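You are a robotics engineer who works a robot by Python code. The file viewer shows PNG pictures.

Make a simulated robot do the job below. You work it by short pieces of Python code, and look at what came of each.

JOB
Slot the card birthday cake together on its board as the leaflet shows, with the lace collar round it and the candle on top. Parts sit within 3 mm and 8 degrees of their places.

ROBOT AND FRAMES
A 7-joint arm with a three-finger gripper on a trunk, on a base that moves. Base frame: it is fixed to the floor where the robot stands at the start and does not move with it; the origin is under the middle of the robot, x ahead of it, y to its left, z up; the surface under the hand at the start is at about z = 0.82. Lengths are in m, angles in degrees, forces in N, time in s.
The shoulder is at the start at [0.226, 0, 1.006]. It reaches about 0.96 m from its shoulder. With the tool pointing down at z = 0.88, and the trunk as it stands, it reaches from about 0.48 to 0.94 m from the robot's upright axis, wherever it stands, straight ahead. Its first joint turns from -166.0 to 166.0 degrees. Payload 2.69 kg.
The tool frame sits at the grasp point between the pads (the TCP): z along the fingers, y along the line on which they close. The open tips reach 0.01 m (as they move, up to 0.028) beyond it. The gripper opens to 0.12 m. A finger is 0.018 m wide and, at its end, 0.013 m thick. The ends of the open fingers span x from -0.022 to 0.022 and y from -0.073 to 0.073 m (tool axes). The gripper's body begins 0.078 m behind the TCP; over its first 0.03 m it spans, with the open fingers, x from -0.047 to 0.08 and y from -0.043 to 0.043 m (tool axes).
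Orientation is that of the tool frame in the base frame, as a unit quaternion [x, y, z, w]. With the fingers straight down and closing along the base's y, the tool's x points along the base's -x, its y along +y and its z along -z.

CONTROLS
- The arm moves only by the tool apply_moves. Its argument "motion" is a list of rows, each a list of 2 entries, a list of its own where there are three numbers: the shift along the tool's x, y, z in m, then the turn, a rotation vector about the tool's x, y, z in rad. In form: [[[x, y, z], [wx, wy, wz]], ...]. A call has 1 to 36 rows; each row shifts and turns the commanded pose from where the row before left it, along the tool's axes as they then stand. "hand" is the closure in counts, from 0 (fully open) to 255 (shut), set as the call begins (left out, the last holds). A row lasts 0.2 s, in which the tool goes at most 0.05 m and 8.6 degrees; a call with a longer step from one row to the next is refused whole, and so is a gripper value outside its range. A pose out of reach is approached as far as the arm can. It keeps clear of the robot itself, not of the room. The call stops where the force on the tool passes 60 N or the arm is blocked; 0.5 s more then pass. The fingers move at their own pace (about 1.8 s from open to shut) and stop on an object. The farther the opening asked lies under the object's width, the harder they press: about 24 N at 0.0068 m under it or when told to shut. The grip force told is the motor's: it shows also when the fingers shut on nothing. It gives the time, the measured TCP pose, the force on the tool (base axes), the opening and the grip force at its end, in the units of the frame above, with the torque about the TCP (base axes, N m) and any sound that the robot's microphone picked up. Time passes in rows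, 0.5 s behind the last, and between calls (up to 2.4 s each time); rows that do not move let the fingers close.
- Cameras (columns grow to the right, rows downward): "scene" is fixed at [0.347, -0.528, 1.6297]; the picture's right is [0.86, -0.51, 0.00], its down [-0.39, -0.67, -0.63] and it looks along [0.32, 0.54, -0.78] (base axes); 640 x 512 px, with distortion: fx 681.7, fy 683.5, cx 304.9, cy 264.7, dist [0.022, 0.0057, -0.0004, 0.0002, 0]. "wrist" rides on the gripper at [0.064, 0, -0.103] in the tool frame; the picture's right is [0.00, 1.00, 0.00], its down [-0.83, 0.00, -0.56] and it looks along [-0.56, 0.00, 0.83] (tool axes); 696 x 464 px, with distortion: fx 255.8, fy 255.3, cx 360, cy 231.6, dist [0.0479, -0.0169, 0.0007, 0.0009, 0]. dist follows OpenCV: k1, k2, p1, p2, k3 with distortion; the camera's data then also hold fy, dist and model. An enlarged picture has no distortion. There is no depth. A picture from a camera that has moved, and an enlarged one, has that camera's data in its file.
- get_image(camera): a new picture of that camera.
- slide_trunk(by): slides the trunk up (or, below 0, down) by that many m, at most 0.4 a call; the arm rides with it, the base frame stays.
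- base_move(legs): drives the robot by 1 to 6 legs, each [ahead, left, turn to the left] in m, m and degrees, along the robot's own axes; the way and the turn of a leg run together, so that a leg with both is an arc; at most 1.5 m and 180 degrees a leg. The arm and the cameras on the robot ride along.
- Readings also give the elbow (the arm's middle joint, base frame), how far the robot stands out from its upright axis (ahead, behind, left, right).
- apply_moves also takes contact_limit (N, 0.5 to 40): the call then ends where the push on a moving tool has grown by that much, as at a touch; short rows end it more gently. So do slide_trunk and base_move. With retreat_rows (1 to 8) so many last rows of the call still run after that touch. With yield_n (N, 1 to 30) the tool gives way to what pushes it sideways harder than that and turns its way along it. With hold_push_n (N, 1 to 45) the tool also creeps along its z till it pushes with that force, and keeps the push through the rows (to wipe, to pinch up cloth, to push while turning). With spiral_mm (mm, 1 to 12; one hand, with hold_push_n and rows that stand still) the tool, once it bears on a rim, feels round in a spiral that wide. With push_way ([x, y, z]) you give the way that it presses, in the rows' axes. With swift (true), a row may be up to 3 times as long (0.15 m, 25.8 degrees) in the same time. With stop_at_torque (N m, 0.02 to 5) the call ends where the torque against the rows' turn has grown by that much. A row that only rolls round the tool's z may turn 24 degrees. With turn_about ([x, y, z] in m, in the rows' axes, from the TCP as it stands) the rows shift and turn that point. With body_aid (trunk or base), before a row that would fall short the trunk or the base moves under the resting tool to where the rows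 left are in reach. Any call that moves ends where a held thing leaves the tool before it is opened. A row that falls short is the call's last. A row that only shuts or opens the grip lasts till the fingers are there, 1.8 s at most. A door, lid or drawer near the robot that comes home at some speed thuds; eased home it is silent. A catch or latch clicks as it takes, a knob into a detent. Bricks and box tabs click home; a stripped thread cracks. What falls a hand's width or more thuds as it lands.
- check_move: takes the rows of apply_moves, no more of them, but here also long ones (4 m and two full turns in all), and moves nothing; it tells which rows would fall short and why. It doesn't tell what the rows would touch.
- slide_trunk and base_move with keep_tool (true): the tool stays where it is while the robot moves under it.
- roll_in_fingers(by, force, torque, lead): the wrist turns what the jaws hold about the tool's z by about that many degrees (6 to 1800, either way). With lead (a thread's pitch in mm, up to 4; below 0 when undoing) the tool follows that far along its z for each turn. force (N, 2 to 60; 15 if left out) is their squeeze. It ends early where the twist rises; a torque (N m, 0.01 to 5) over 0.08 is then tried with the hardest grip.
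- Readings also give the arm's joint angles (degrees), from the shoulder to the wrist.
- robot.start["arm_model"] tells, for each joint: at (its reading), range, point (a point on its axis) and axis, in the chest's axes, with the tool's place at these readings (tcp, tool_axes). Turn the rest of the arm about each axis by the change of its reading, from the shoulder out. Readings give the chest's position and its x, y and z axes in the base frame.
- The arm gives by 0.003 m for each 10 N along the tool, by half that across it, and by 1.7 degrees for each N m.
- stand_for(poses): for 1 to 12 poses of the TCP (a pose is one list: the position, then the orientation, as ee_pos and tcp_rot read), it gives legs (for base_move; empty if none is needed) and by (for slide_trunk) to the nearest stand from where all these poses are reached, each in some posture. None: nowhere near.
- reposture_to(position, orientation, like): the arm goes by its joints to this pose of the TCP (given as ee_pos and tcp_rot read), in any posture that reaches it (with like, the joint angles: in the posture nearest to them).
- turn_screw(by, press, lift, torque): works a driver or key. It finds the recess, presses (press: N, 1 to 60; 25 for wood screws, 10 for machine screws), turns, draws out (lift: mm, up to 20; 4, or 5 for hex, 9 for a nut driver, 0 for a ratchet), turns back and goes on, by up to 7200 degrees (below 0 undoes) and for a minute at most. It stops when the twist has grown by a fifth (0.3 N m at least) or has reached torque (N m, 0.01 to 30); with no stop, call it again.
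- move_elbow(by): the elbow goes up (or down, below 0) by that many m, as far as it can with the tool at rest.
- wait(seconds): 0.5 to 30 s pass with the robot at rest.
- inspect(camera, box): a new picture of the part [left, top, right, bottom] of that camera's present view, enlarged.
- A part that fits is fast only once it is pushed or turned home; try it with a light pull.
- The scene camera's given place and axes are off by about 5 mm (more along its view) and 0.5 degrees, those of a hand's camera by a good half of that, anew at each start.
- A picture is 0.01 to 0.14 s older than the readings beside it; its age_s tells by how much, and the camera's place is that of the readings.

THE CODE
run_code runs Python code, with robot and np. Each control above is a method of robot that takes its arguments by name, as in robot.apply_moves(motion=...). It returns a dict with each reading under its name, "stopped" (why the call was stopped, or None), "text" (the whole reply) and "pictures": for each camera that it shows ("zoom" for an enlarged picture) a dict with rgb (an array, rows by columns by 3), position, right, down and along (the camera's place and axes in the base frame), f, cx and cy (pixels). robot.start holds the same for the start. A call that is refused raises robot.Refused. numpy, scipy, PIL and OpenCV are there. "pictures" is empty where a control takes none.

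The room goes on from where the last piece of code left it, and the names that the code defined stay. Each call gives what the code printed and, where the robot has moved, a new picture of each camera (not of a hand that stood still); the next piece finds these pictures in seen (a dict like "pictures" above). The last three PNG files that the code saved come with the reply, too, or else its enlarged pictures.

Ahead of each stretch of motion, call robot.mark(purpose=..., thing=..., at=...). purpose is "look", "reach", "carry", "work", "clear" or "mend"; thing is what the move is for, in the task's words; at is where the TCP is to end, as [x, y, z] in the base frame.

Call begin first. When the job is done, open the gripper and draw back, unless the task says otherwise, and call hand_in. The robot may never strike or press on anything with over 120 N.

Request:
begin()

```text
The code runs in /workdir/runs/start0.
time_s: 0.0
ee_pos: [0.4879, 0.0762, 1.0351]
tcp_rot: [-0.001, 1.0, 0.0, 0.0]
contact_force: [0.1, 0.7, 0.2]
moment: [0.01, 0.0, 0.04]
finger_gap: 0.1199
grasp_force: 0.0
joint angles: [-80.6, 101.4, 46.1, 127.7, 51.0, 114.6, 119.5]
elbow: [0.3085, 0.34, 1.1007]
trunk travel left (down, up): [-0.583, 0.03]
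robot x, y, heading: [-0.0046, -0.0008, 0.1]
stands out: [0.537, 0.306, 0.406, 0.306]
chest position: [0.125, -0.0002, 1.0057]
chest axes: [[1.0, 0.0, 0.0], [0.0, 1.0, 0.0], [0.0, 0.0, 1.0]]
at 0 s; pictures: scene, wrist
```

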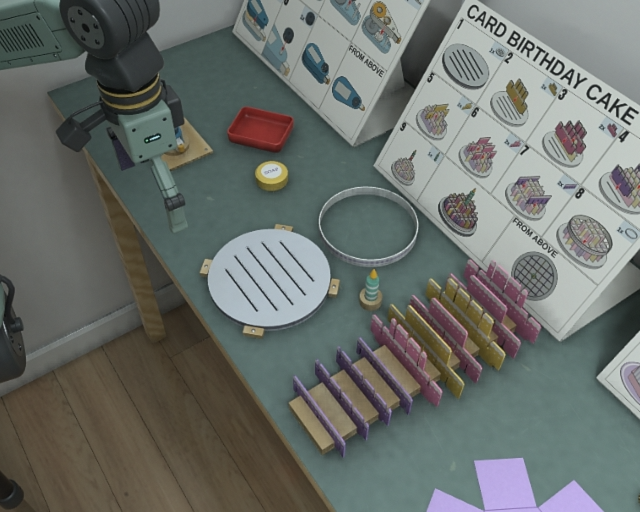

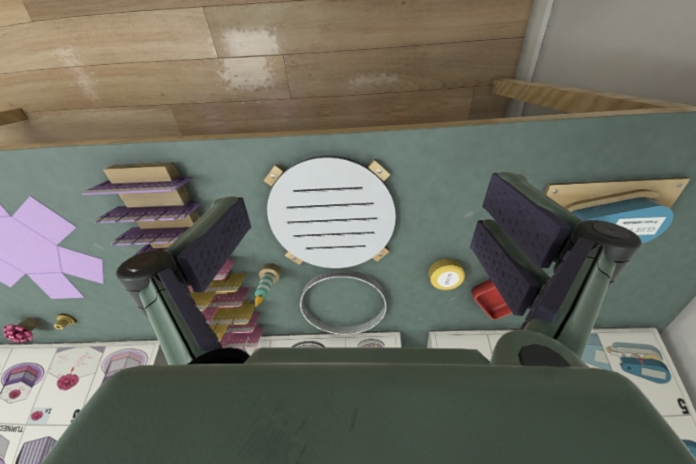

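```python
from PIL import Image
import cv2
print(robot.start.keys())
print(robot.start['text'])
def zoom(cam, box, name):
    r = robot.inspect(camera=cam, box=box)
    p = r['pictures']['zoom']
    Image.fromarray(p['rgb']).save(name)
    return p
z1 = zoom('scene',[370,0,640,340],'z1.png')
print({k:(v if k!='rgb' else v.shape) for k,v in z1.items()})
z2 = zoom('scene',[280,250,550,470],'z2.png')
z3 = zoom('scene',[190,170,430,350],'z3.png')
print({k:(v if k!='rgb' else v.shape) for k,v in robot.start['pictures']['scene'].items()})
print(robot.start['arm_model'])
```

```text
dict_keys(['stopped', 'text', 'time_s', 'ee_pos', 'tcp_rot', 'contact_force', 'moment', 'finger_gap', 'grasp_force', 'joint angles', 'elbow', 'trunk travel left (down, up)', 'robot x, y, heading', 'stands out', 'chest position', 'chest axes', 'pictures', 'arm_model'])
time_s: 0.0
ee_pos: [0.4879, 0.0762, 1.0351]
tcp_rot: [-0.001, 1.0, 0.0, 0.0]
contact_force: [0.1, 0.7, 0.2]
moment: [0.01, 0.0, 0.04]
finger_gap: 0.1199
grasp_force: 0.0
joint angles: [-80.6, 101.4, 46.1, 127.7, 51.0, 114.6, 119.5]
elbow: [0.3085, 0.34, 1.1007]
trunk travel left (down, up): [-0.583, 0.03]
robot x, y, heading: [-0.0046, -0.0008, 0.1]
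stands out: [0.537, 0.306, 0.406, 0.306]
chest position: [0.125, -0.0002, 1.0057]
chest axes: [[1.0, 0.0, 0.0], [0.0, 1.0, 0.0], [0.0, 0.0, 1.0]]
{'position': array([ 0.347 , -0.528 ,  1.6297]), 'right': array([ 0.8622, -0.5065,  0.    ]), 'down': array([-0.3938, -0.6703, -0.6289]), 'along': array([ 0.3186,  0.5423, -0.7775]), 'f': 1032.5, 'cx': 129.7, 'cy': 398.1, 'age_s': 0.054, 'rgb': (512, 640, 3)}
{'position': array([ 0.347 , -0.528 ,  1.6297]), 'right': array([ 0.8622, -0.5065,  0.    ]), 'down': array([-0.3938, -0.6703, -0.6289]), 'along': array([ 0.3186,  0.5423, -0.7775]), 'f': 681.7, 'cx': 304.9, 'cy': 264.7, 'fy': 683.5, 'dist': array([ 0.022 ,  0.0057, -0.0004,  0.0002,  0.    ]), 'model': 'radial', 'age_s': 0.054, 'rgb': (512, 640, 3)}
{'at': [-80.65, 101.42, 46.08, 127.7, 50.98, 114.62, 119.51], 'range': [[-164.0, 164.0], [-66.0, 124.0], [-147.0, 147.0], [2.0, 147.0], [-164.0, 164.0], [-115.0, 115.0], [-172.0, 172.0]], 'point': [[0.1, 0.0, 0.1], [0.1, 0.0, 0.0], [0.1172, 0.1045, 0.0214], [0.1816, 0.3393, 0.0953], [0.2525, 0.2697, 0.1635], [0.362, 0.076, 0.2655], [0.362, 0.076, 0.1955]], 'axis': [[0.0, 0.0, -1.0], [0.9867, -0.1625, 0.0], [0.1593, 0.9672, 0.198], [0.7076, 0.028, -0.706], [0.4473, -0.7912, 0.4169], [0.8705, 0.4923, 0.0003], [0.0005, -0.0003, -1.0]], 'slides': [False, False, False, False, False, False, False], 'tcp': [0.3621, 0.0759, 0.0302], 'tool_axes': [[-1.0, 0.0003, -0.0005], [0.0003, 1.0, -0.0003], [0.0005, -0.0003, -1.0]]}
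at 0 s; pictures: z1.png, z2.png, z3.png
```

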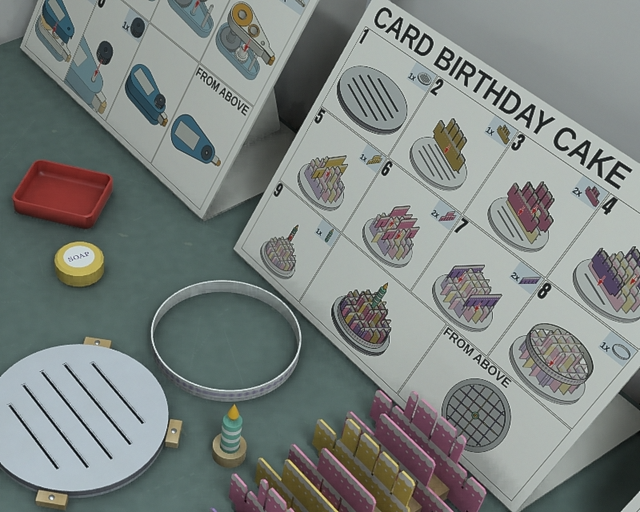

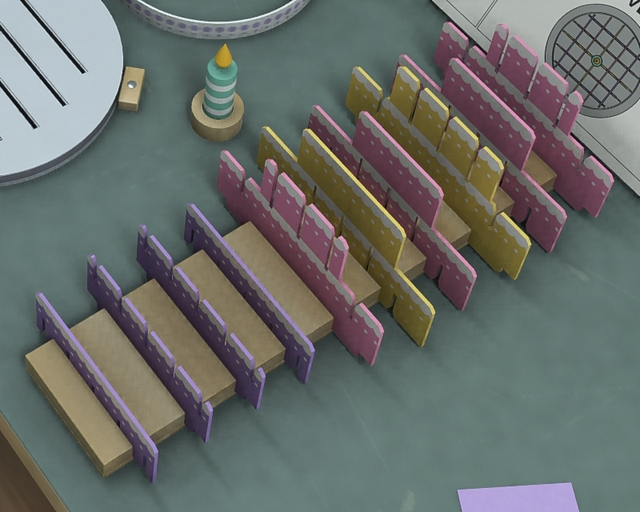

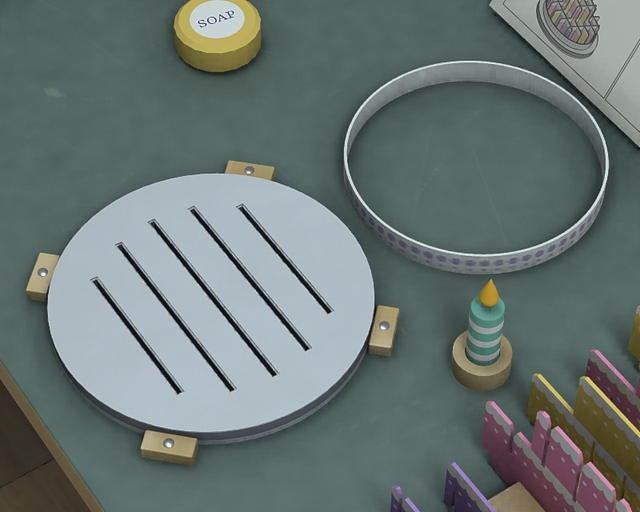

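```python
def zz(cam, c, half):
    r = robot.inspect(camera=cam, box=[c[0]-half*1.25,c[1]-half,c[0]+half*1.25,c[1]+half])
    return r['pictures']['zoom']
cs = {1:(470,62),2:(513,98),3:(570,135),4:(600,180),5:(437,115),6:(483,152),7:(533,192),8:(590,235),9:(410,165),10:(459,210),11:(535,270)}
L={}
for k,c in cs.items():
    c=(min(c[0],640-50),c[1])
    L[k]=zz('scene',c,40)
def tile(ims,name,n=2):
    ims=list(ims)
    while len(ims)%n: ims.append(np.zeros_like(ims[0]))
    Image.fromarray(np.vstack([np.hstack(ims[i:i+n]) for i in range(0,len(ims),n)])).save(name)
tile([L[k]['rgb'] for k in (1,2,3,4)],'a.png')
tile([L[k]['rgb'] for k in (5,6,7,8)],'b.png')
tile([L[k]['rgb'] for k in (9,10,11)],'c.png')
```

```text
at 0 s; pictures: a.png, b.png, c.png
```

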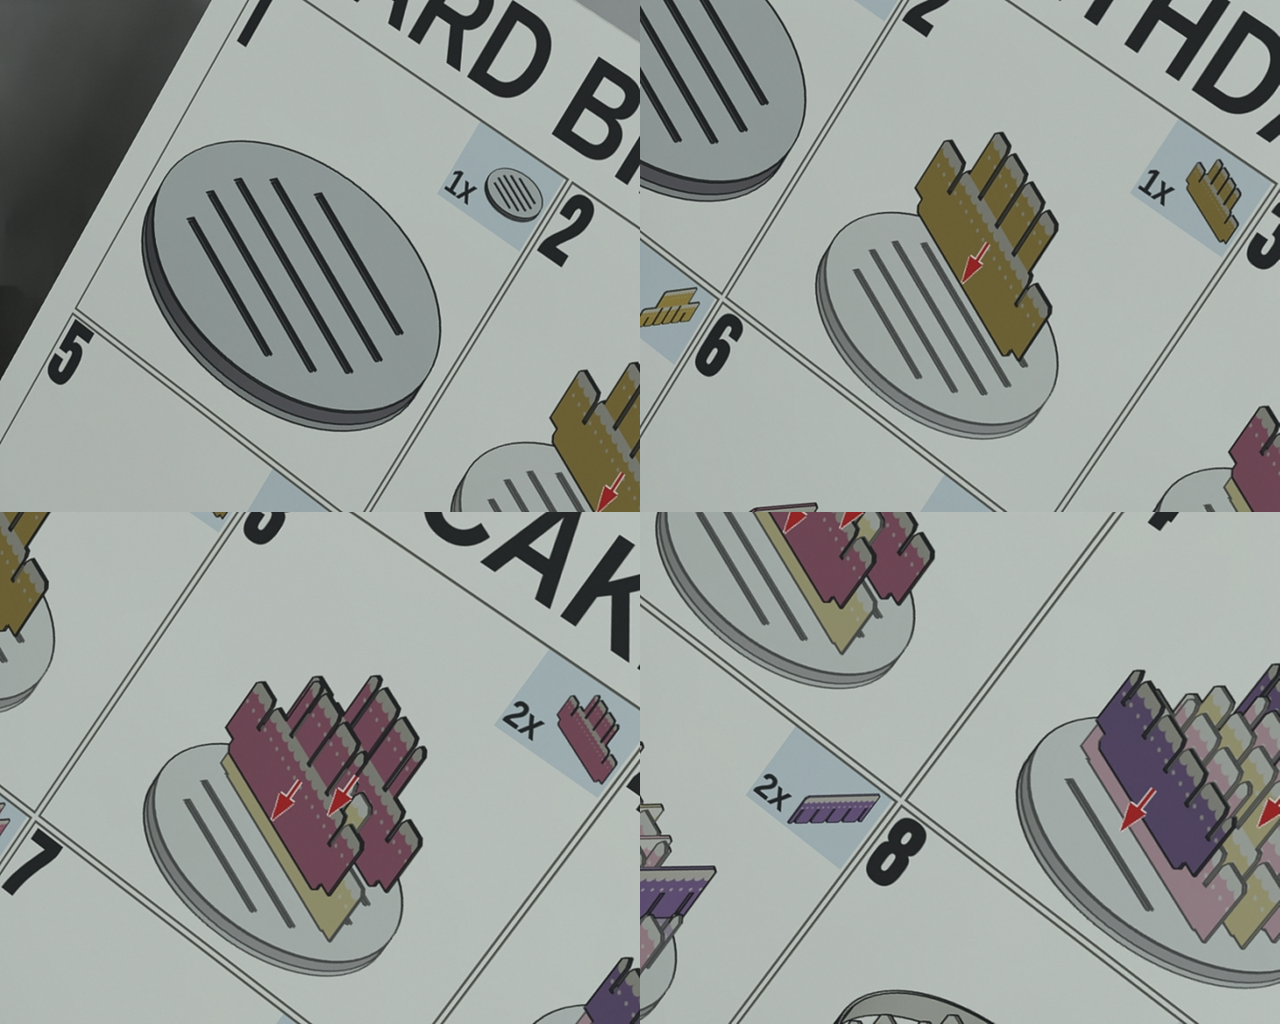

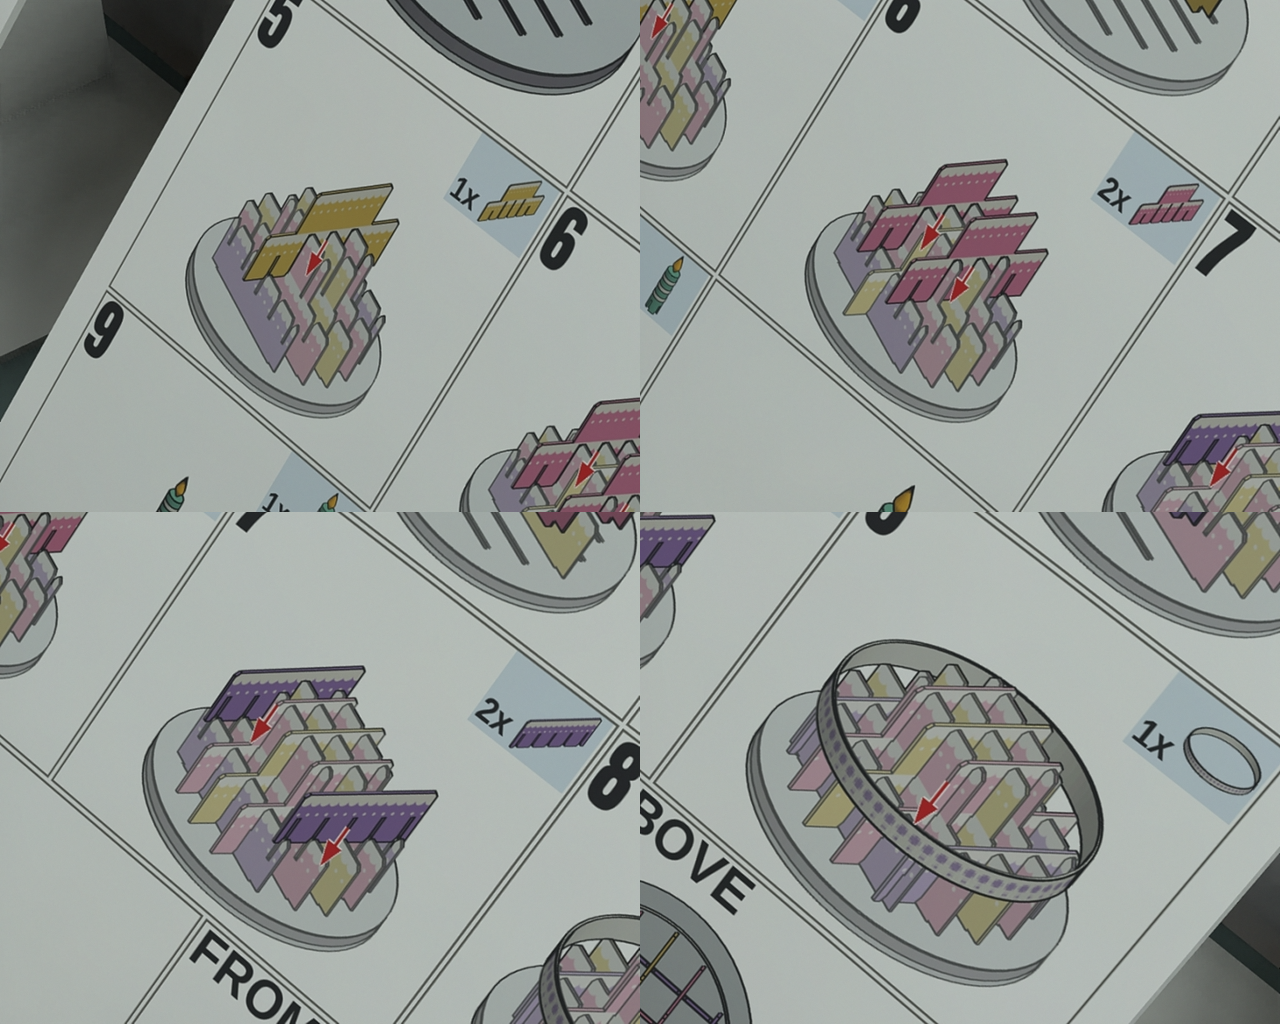

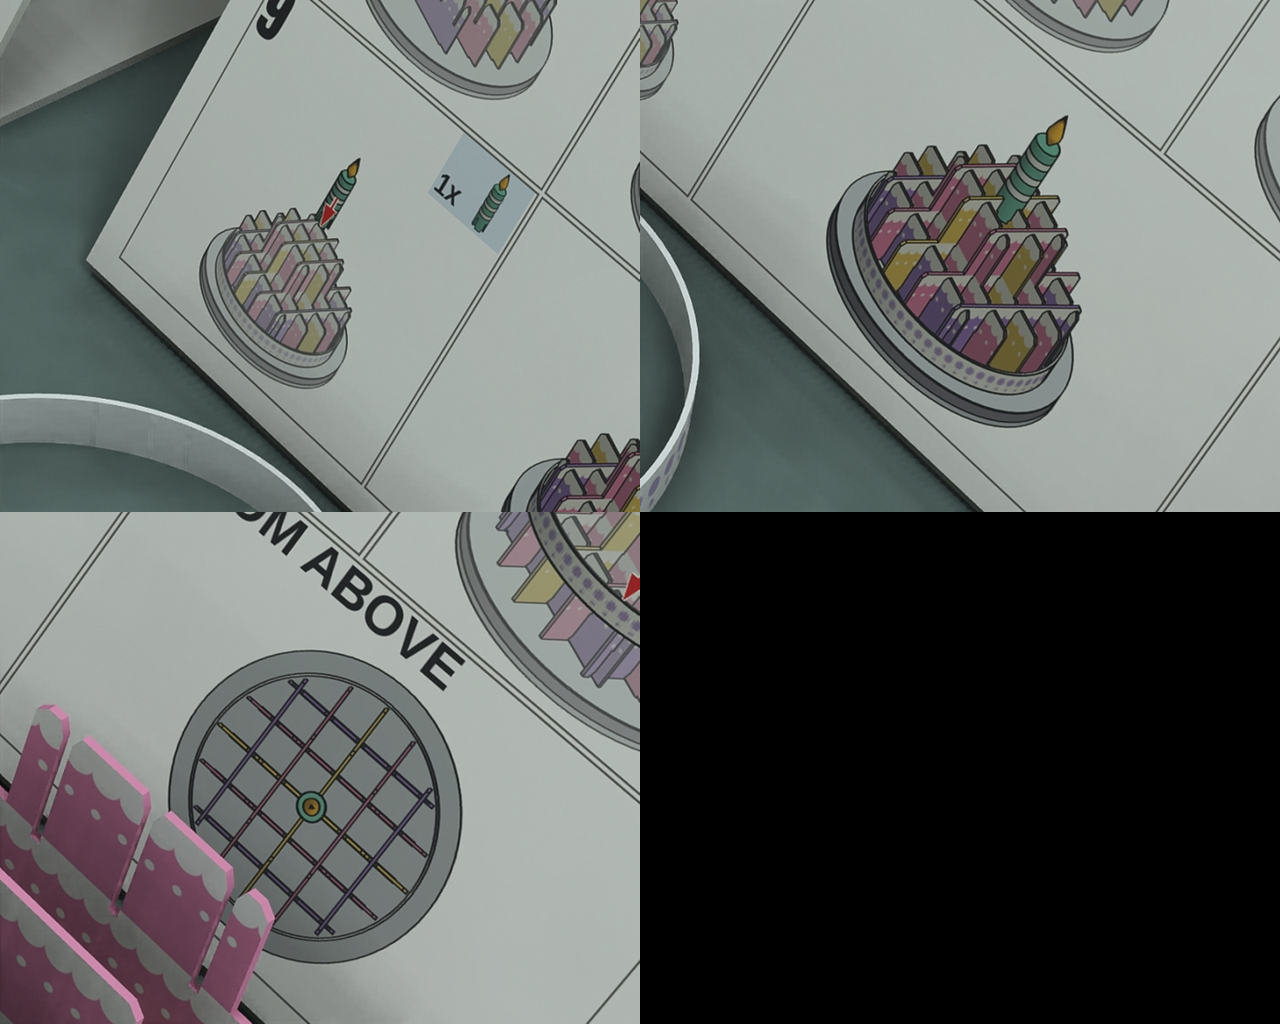

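```python
Z={}
for k,c in {'p1':(335,412),'p2':(380,385),'m':(420,360),'y':(460,335),'e':(500,310)}.items():
    Z[k]=zz('scene',c,52)
tile([Z[k]['rgb'] for k in ('p1','p2')],'a.png')
tile([Z[k]['rgb'] for k in ('m','y')],'b.png')
Z['w']=zz('wrist',(170,240),90)
tile([Z['e']['rgb'],cv2.resize(Z['w']['rgb'],(768,512))[:,:640]],'c.png')
print(Z['w']['rgb'].shape)
```

```text
(460, 696, 3)
at 0 s; pictures: a.png, b.png, c.png
```

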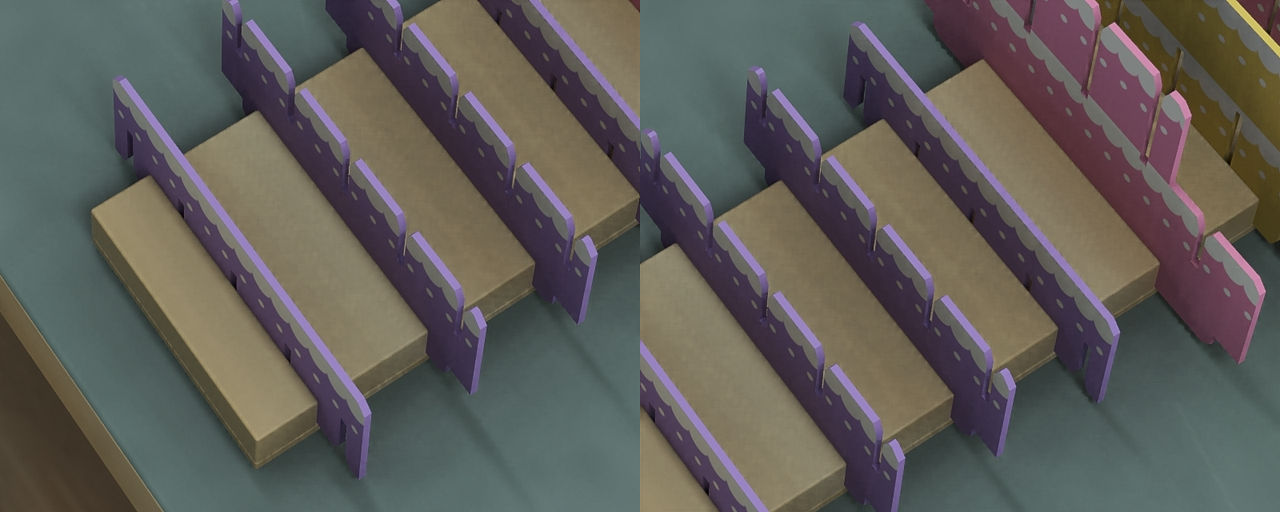

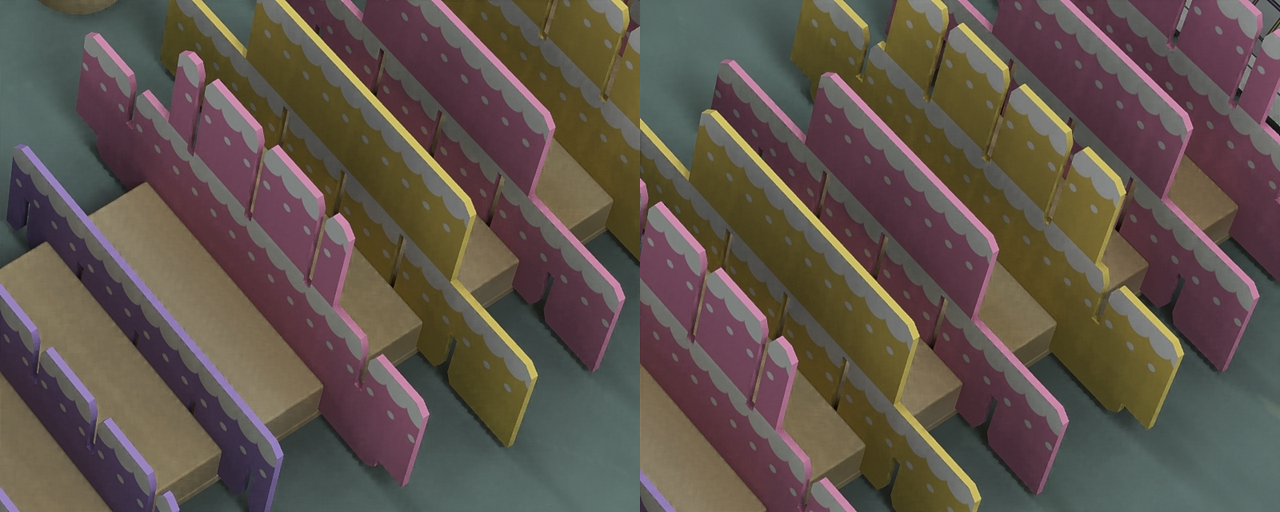

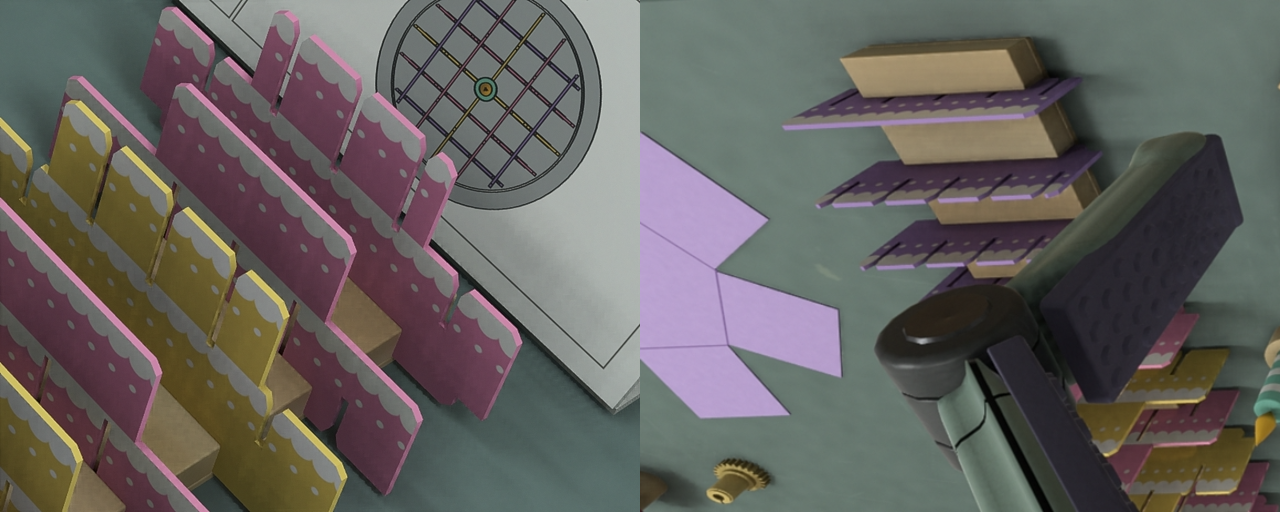

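```python
from scipy.spatial.transform import Rotation as Rot
from scipy.optimize import least_squares
np.set_printoptions(precision=4,suppress=True,linewidth=160)
def camR(p): return np.array([p['right'],p['down'],p['along']]).T
def ray(p,uv):
    uv=np.array(uv,float).reshape(-1,2)
    K=np.array([[p['f'],0,p['cx']],[0,p.get('fy',p['f']),p['cy']],[0,0,1]])
    d=np.array(p.get('dist',np.zeros(5)),float)
    n=cv2.undistortPoints(uv.reshape(-1,1,2),K,d).reshape(-1,2)
    v=np.c_[n,np.ones(len(n))]@camR(p).T
    return v/np.linalg.norm(v,axis=1)[:,None]
def proj(p,X):
    X=np.array(X,float).reshape(-1,3)
    c=(X-p['position'])@camR(p)
    K=np.array([[p['f'],0,p['cx']],[0,p.get('fy',p['f']),p['cy']],[0,0,1]])
    d=np.array(p.get('dist',np.zeros(5)),float)
    return cv2.projectPoints(c,np.zeros(3),np.zeros(3),K,d)[0].reshape(-1,2)
def onz(p,uv,z):
    r=ray(p,uv); o=np.array(p['position'])
    return o+r*((z-o[2])/r[:,2])[:,None]
def tri(obs):
    A=np.zeros((3,3));b=np.zeros(3)
    for p,uv in obs:
        r=ray(p,uv)[0];M=np.eye(3)-np.outer(r,r);A+=M;b+=M@p['position']
    X=np.linalg.solve(A,b)
    return X,[float(np.linalg.norm(np.cross(X-p['position'],ray(p,uv)[0]))) for p,uv in obs]
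def save(p,name,s=1):
    im=p['rgb'] if isinstance(p,dict) else p
    if s!=1: im=cv2.resize(im,None,fx=s,fy=s,interpolation=cv2.INTER_CUBIC)
    Image.fromarray(im).save(name)
def zw(c,half):
    return robot.inspect(camera='wrist', box=[c[0]-half*1.5,c[1]-half,c[0]+half*1.5,c[1]+half])['pictures']['zoom']
Sb=zz('scene',(269,280),60)
Wb=zw((331,212),62)
save(Sb,'a.png',2);save(Wb,'b.png',2)
Sh=zz('scene',(150,160),85); save(Sh,'c.png',2)
print({k:v for k,v in Wb.items() if k!='rgb'})
print({k:v for k,v in Sb.items() if k!='rgb'})
print({k:v for k,v in robot.start['pictures']['wrist'].items() if k!='rgb'})
```

```text
{'position': array([0.4251, 0.0762, 1.1382]), 'right': array([-0.0036,  1.    , -0.0002]), 'down': array([0.8308, 0.0032, 0.5566]), 'along': array([ 0.5566,  0.0018, -0.8308]), 'f': 949.6, 'cx': 454.1, 'cy': 302.2, 'age_s': 0.029}
{'position': array([ 0.347 , -0.528 ,  1.6297]), 'right': array([ 0.8622, -0.5065,  0.    ]), 'down': array([-0.3938, -0.6703, -0.6289]), 'along': array([ 0.3186,  0.5423, -0.7775]), 'f': 2910.4, 'cx': 473.1, 'cy': 190.6, 'age_s': 0.054}
{'position': array([0.4251, 0.0762, 1.1382]), 'right': array([-0.0036,  1.    , -0.0002]), 'down': array([0.8308, 0.0032, 0.5566]), 'along': array([ 0.5566,  0.0018, -0.8308]), 'f': 255.8, 'cx': 360.0, 'cy': 231.6, 'fy': 255.3, 'dist': array([ 0.0479, -0.0169,  0.0007,  0.0009,  0.    ]), 'model': 'radial', 'age_s': 0.029}
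at 0 s; pictures: a.png, b.png, c.png
```

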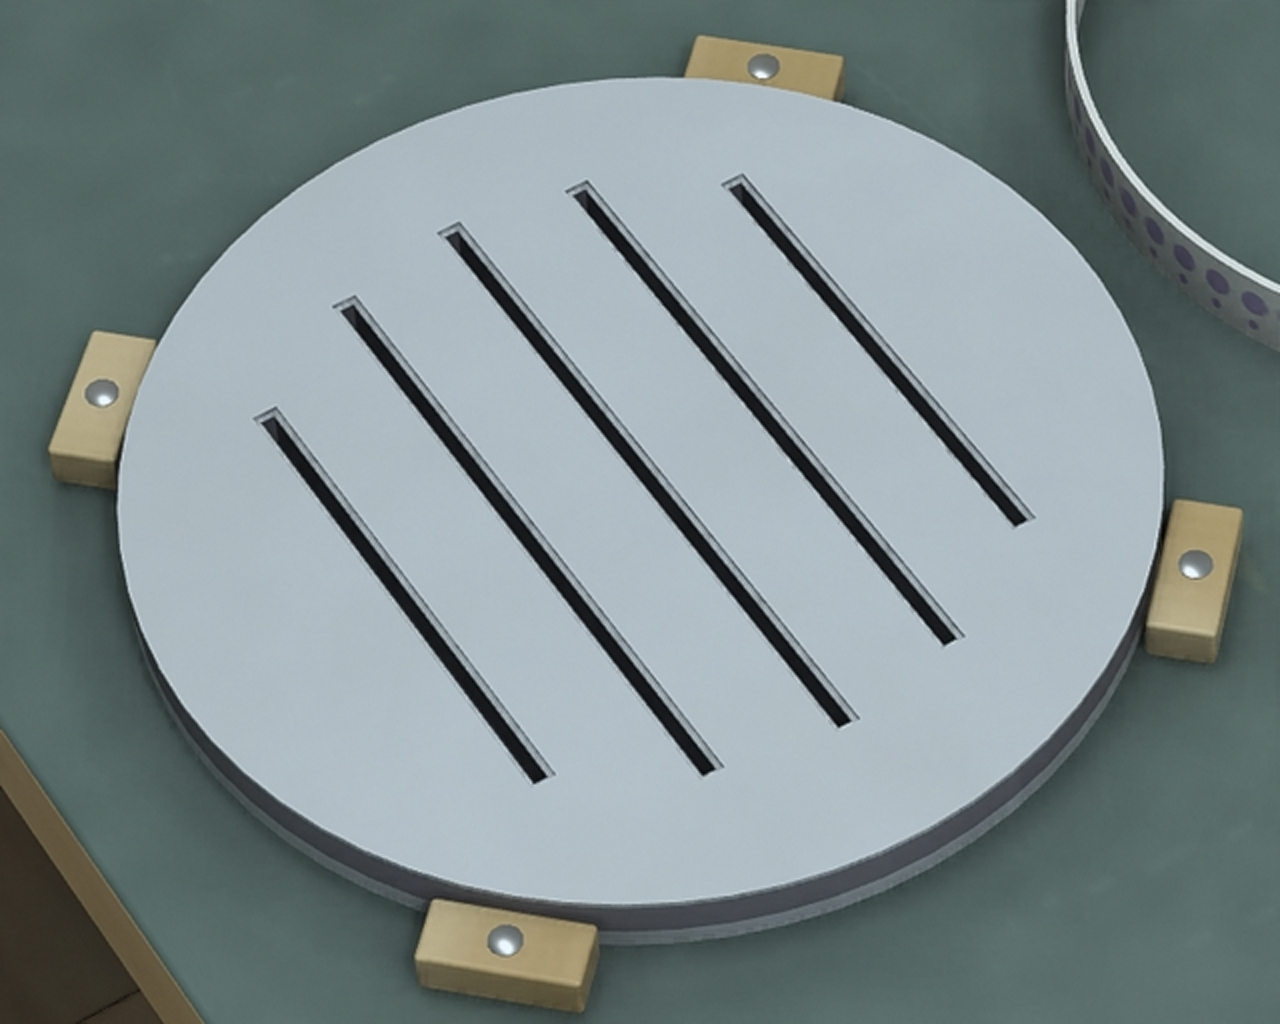

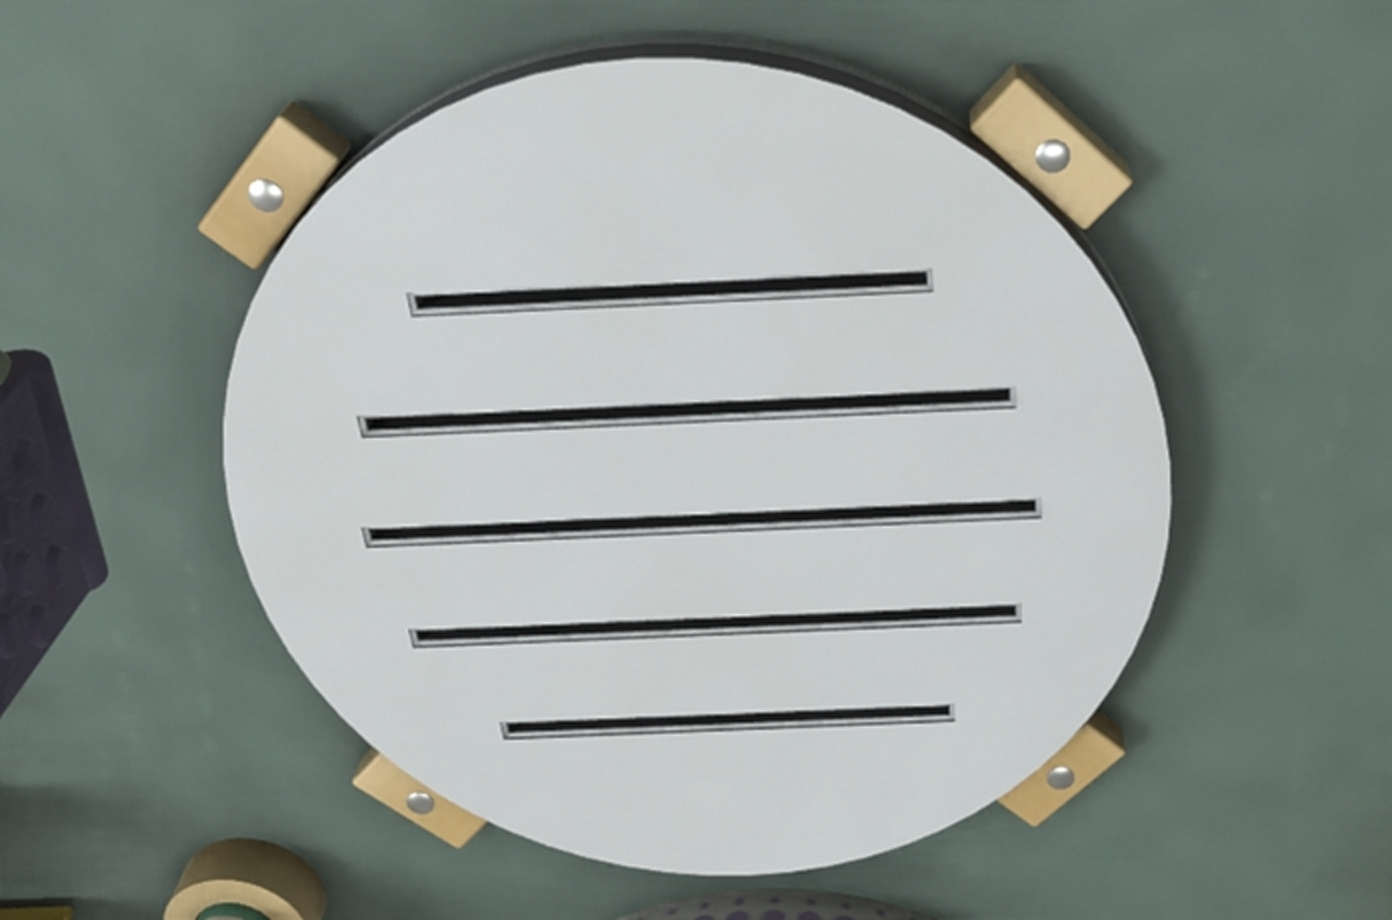

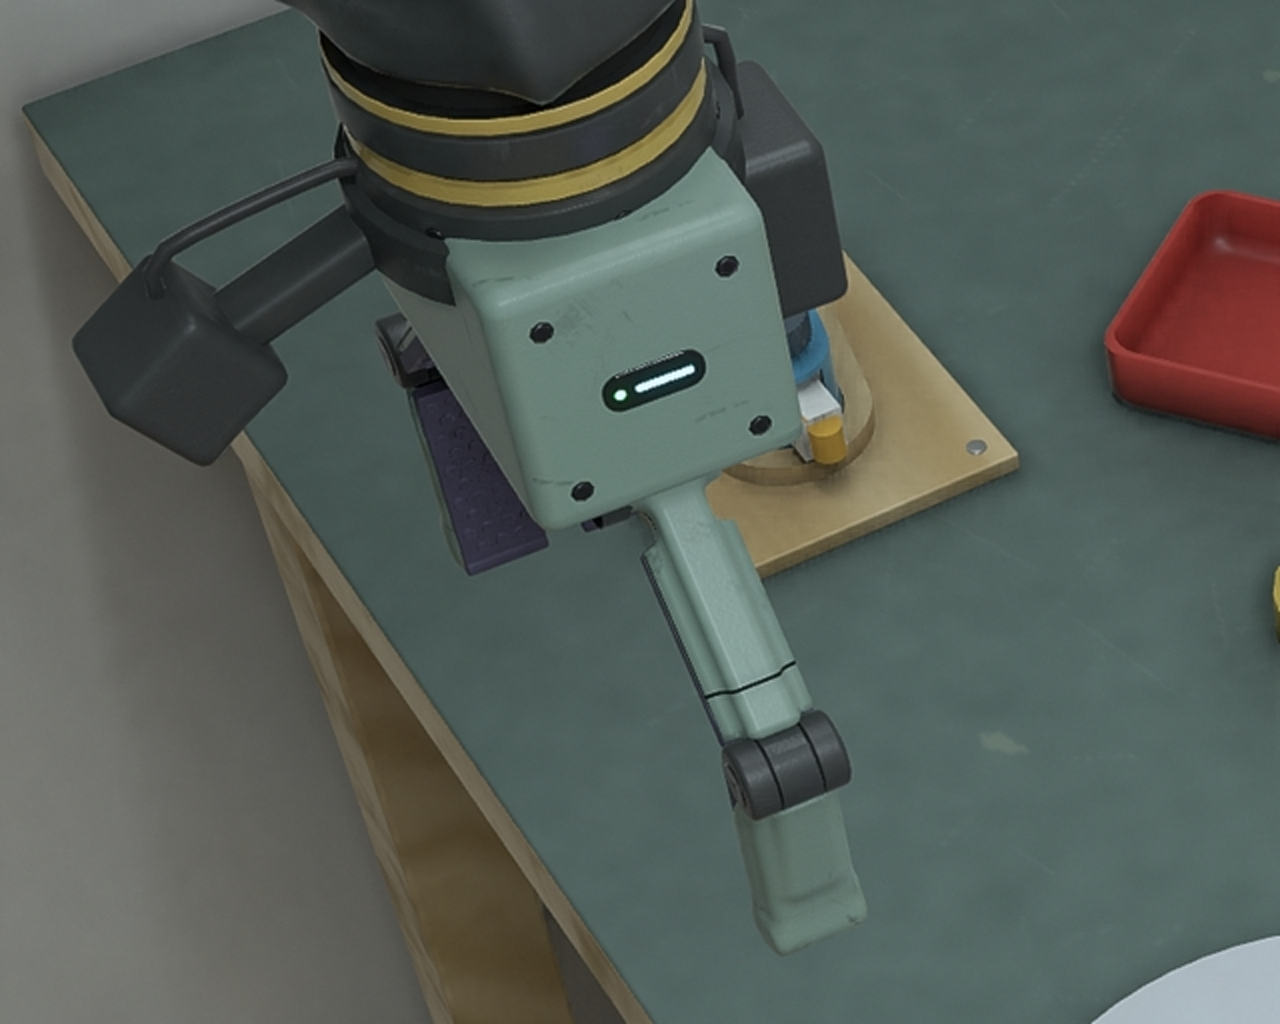

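```python
h=lambda uv,s=2:(np.array(uv,float)+0.5)/s-0.5
# per slot: (+y,-x),(+y,+x),(-y,-x),(-y,+x)
Spts=[[(253,419),(276,407),(534,784),(556,773)],[(332,306),(355,295),(703,777),(725,767)],[(437,233),(460,222),(838,728),(860,717)],[(565,191),(588,180),(944,646),(966,635)],[(721,184),(743,173),(1015,528),(1036,517)]]
Wpts=[[(932,268),(933,291),(406,292),(411,317)],[(1015,386),(1016,407),(357,415),(362,438)],[(1041,497),(1041,517),(362,527),(367,548)],[(1021,603),(1021,622),(409,629),(414,648)],[(954,703),(955,720),(500,722),(504,740)]]
G=np.zeros((5,4,3))
for i in range(5):
    for j in range(4):
        X,e=tri([(Sb,h(Spts[i][j])),(Wb,h(Wpts[i][j]))]);G[i,j]=X
        print(i,j,X,np.round(e,4))
for i in range(5):
    a=G[i,:2].mean(0);b=G[i,2:].mean(0);d=a-b
    print(G[i].mean(0),np.linalg.norm(d),np.degrees(np.arctan2(-d[0],d[1])),np.linalg.norm(G[i,0]-G[i,1]))
for s,w in zip([(102,392),(763,66),(1195,564),(505,940)],[(1052,155),(1060,777),(420,802),(265,194)]):
    print(tri([(Sb,h(s)),(Wb,h(w))]))
```

```text
0 0 [0.5622 0.0811 0.8325] [0.0024 0.0024]
0 1 [0.5667 0.0814 0.8325] [0.0025 0.0025]
0 2 [ 0.5683 -0.0114  0.8307] [0.0027 0.0027]
0 3 [ 0.5728 -0.0112  0.8307] [0.0025 0.0025]
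1 0 [0.5853 0.0966 0.8327] [0.0027 0.0027]
1 1 [0.59   0.097  0.8323] [0.0029 0.0029]
1 2 [ 0.5935 -0.0242  0.8297] [0.0029 0.0029]
1 3 [ 0.598  -0.024   0.8296] [0.0026 0.0026]
2 0 [0.6093 0.1025 0.8319] [0.003 0.003]
2 1 [0.614  0.1028 0.8316] [0.0032 0.0032]
2 2 [ 0.6179 -0.027   0.8296] [0.0031 0.0031]
2 3 [ 0.6225 -0.0268  0.8295] [0.0029 0.0029]
3 0 [0.6339 0.0999 0.8312] [0.0032 0.0032]
3 1 [0.6388 0.1001 0.8309] [0.0034 0.0034]
3 2 [ 0.6419 -0.0214  0.8293] [0.0032 0.0032]
3 3 [ 0.6466 -0.0211  0.8291] [0.0031 0.0031]
4 0 [0.6593 0.0874 0.8303] [0.0035 0.0035]
4 1 [0.664  0.0878 0.83  ] [0.0036 0.0036]
4 2 [ 0.6653 -0.006   0.8291] [0.0034 0.0034]
4 3 [ 0.6698 -0.0057  0.8291] [0.0033 0.0033]
[0.5675 0.035  0.8316] 0.09283093316651658 3.7800308492807626 0.004523777174011363
[0.5917 0.0363 0.8311] 0.12118045611200691 3.834104379542055 0.004711676408456371
[0.6159 0.0379 0.8306] 0.12987804134945966 3.761072883926069 0.004733520894133961
[0.6403 0.0394 0.8301] 0.12154317076164968 3.723221806121149 0.004812904446430608
[0.6646 0.0409 0.8296] 0.0935938793562302 3.656276133305649 0.004737790551189244
(array([0.5422, 0.101 , 0.8315]), [0.0024187945143290604, 0.0024187945143292647])
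(array([0.681 , 0.1104, 0.8275]), [0.003715912444173159, 0.0037159124441728587])
(array([ 0.6894, -0.0264,  0.8258]), [0.00343775174051213, 0.0034377517405120217])
(array([ 0.551 , -0.0342,  0.8273]), [0.0022176222804914224, 0.0022176222804914988])
at 0 s; pictures: none, as the robot has not moved
```

```python
S7=zz('scene',(482,318),56); save(S7,'a.png',2)
S5=zz('scene',(422,350),58); save(S5,'b.png',2)
S1=zz('scene',(352,396),62); save(S1,'c.png',2)
```

```text
at 0 s; pictures: a.png, b.png, c.png
```

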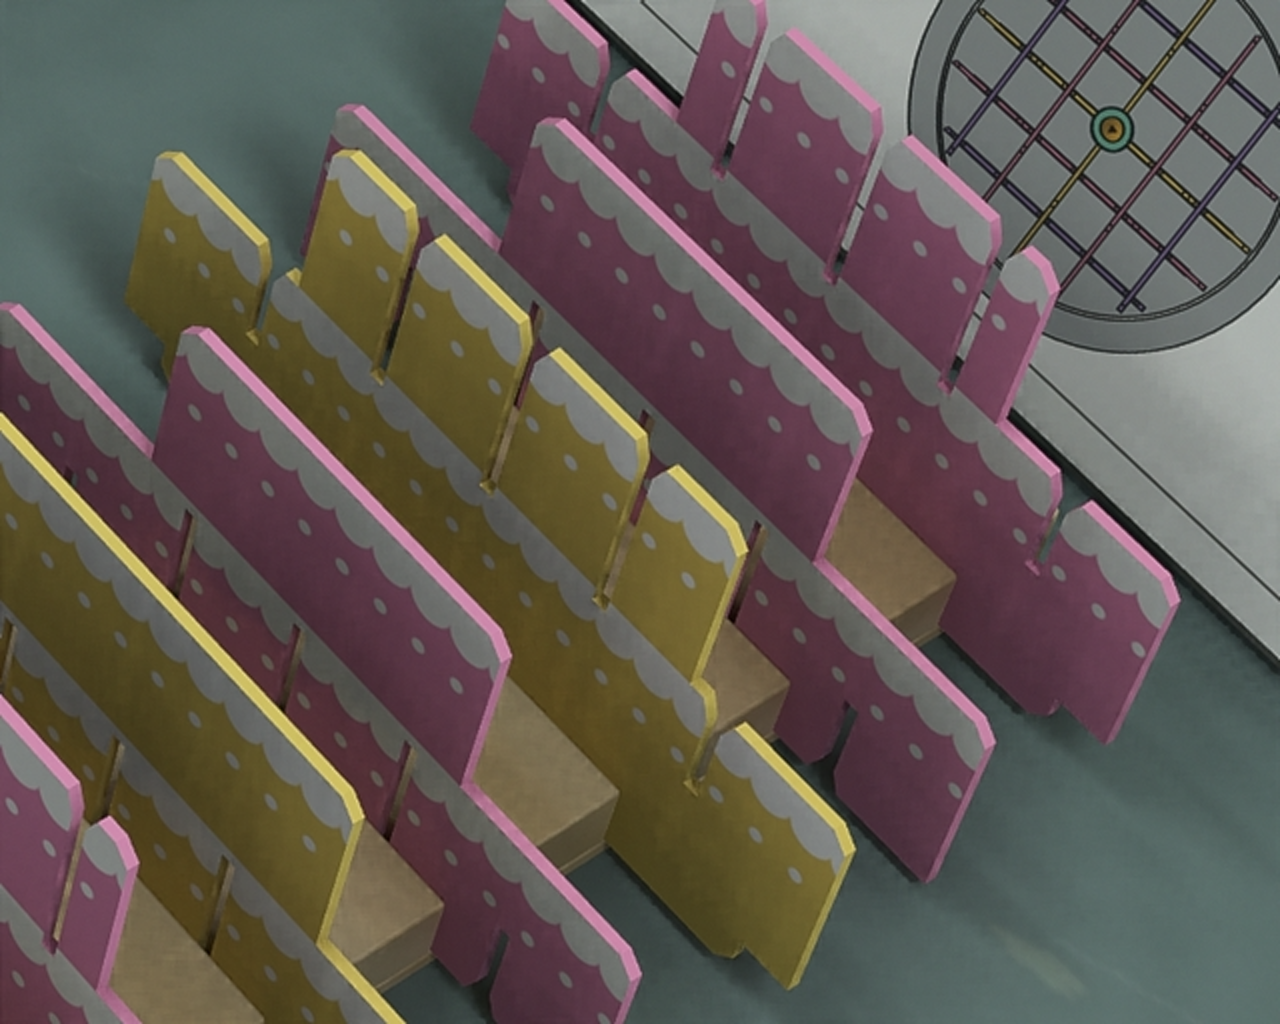

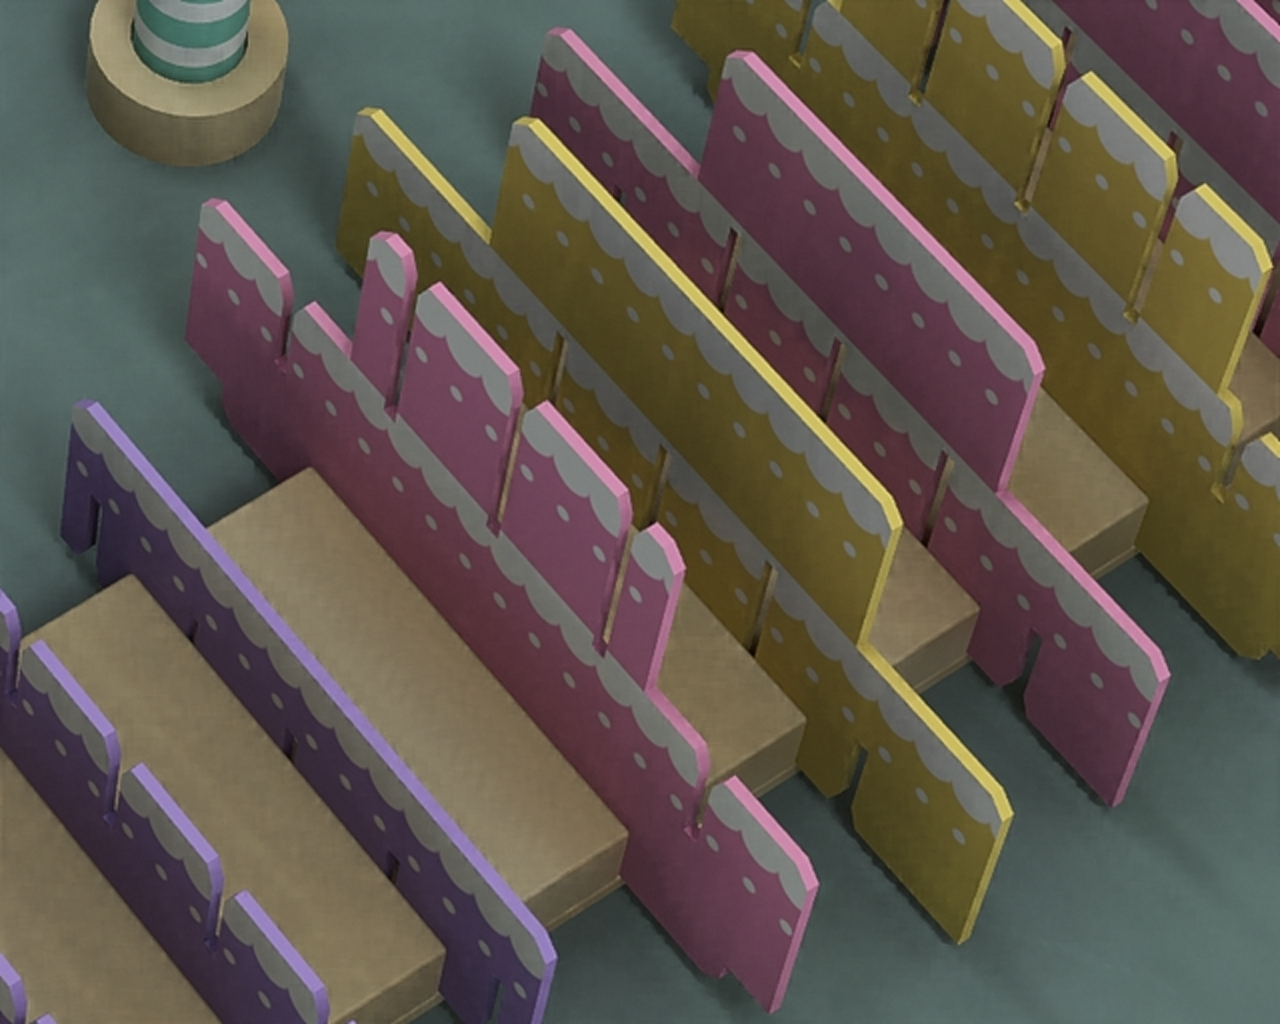

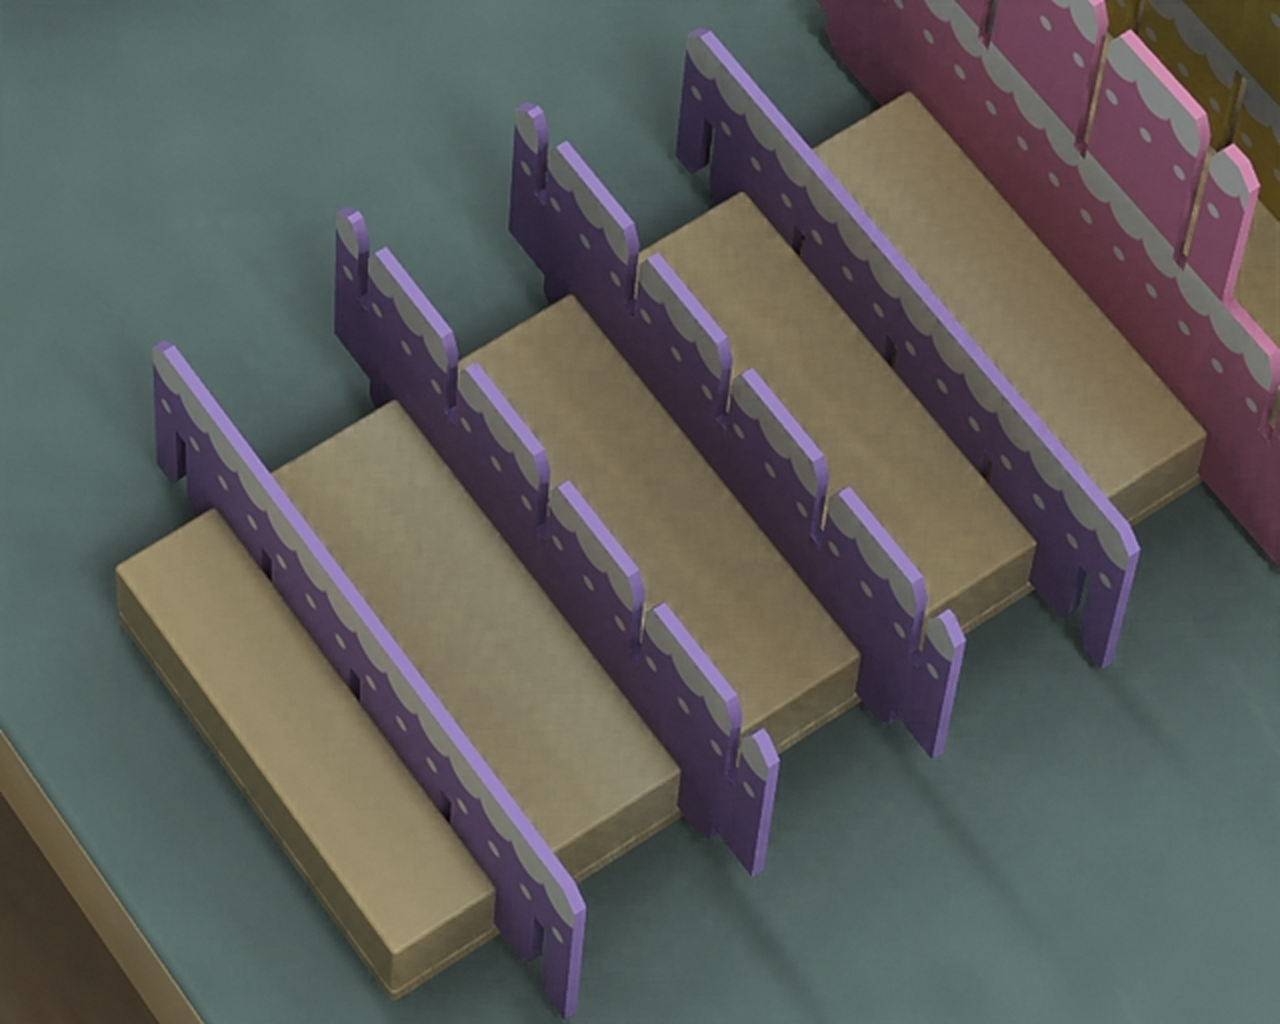

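```python
W1=zw((140,205),45); save(W1,'a.png',2)
Wc=zw((320,295),48); save(Wc,'b.png',2)
Sc=zz('scene',(368,248),66); save(Sc,'c.png',2)
```

```text
at 0 s; pictures: a.png, b.png, c.png
```

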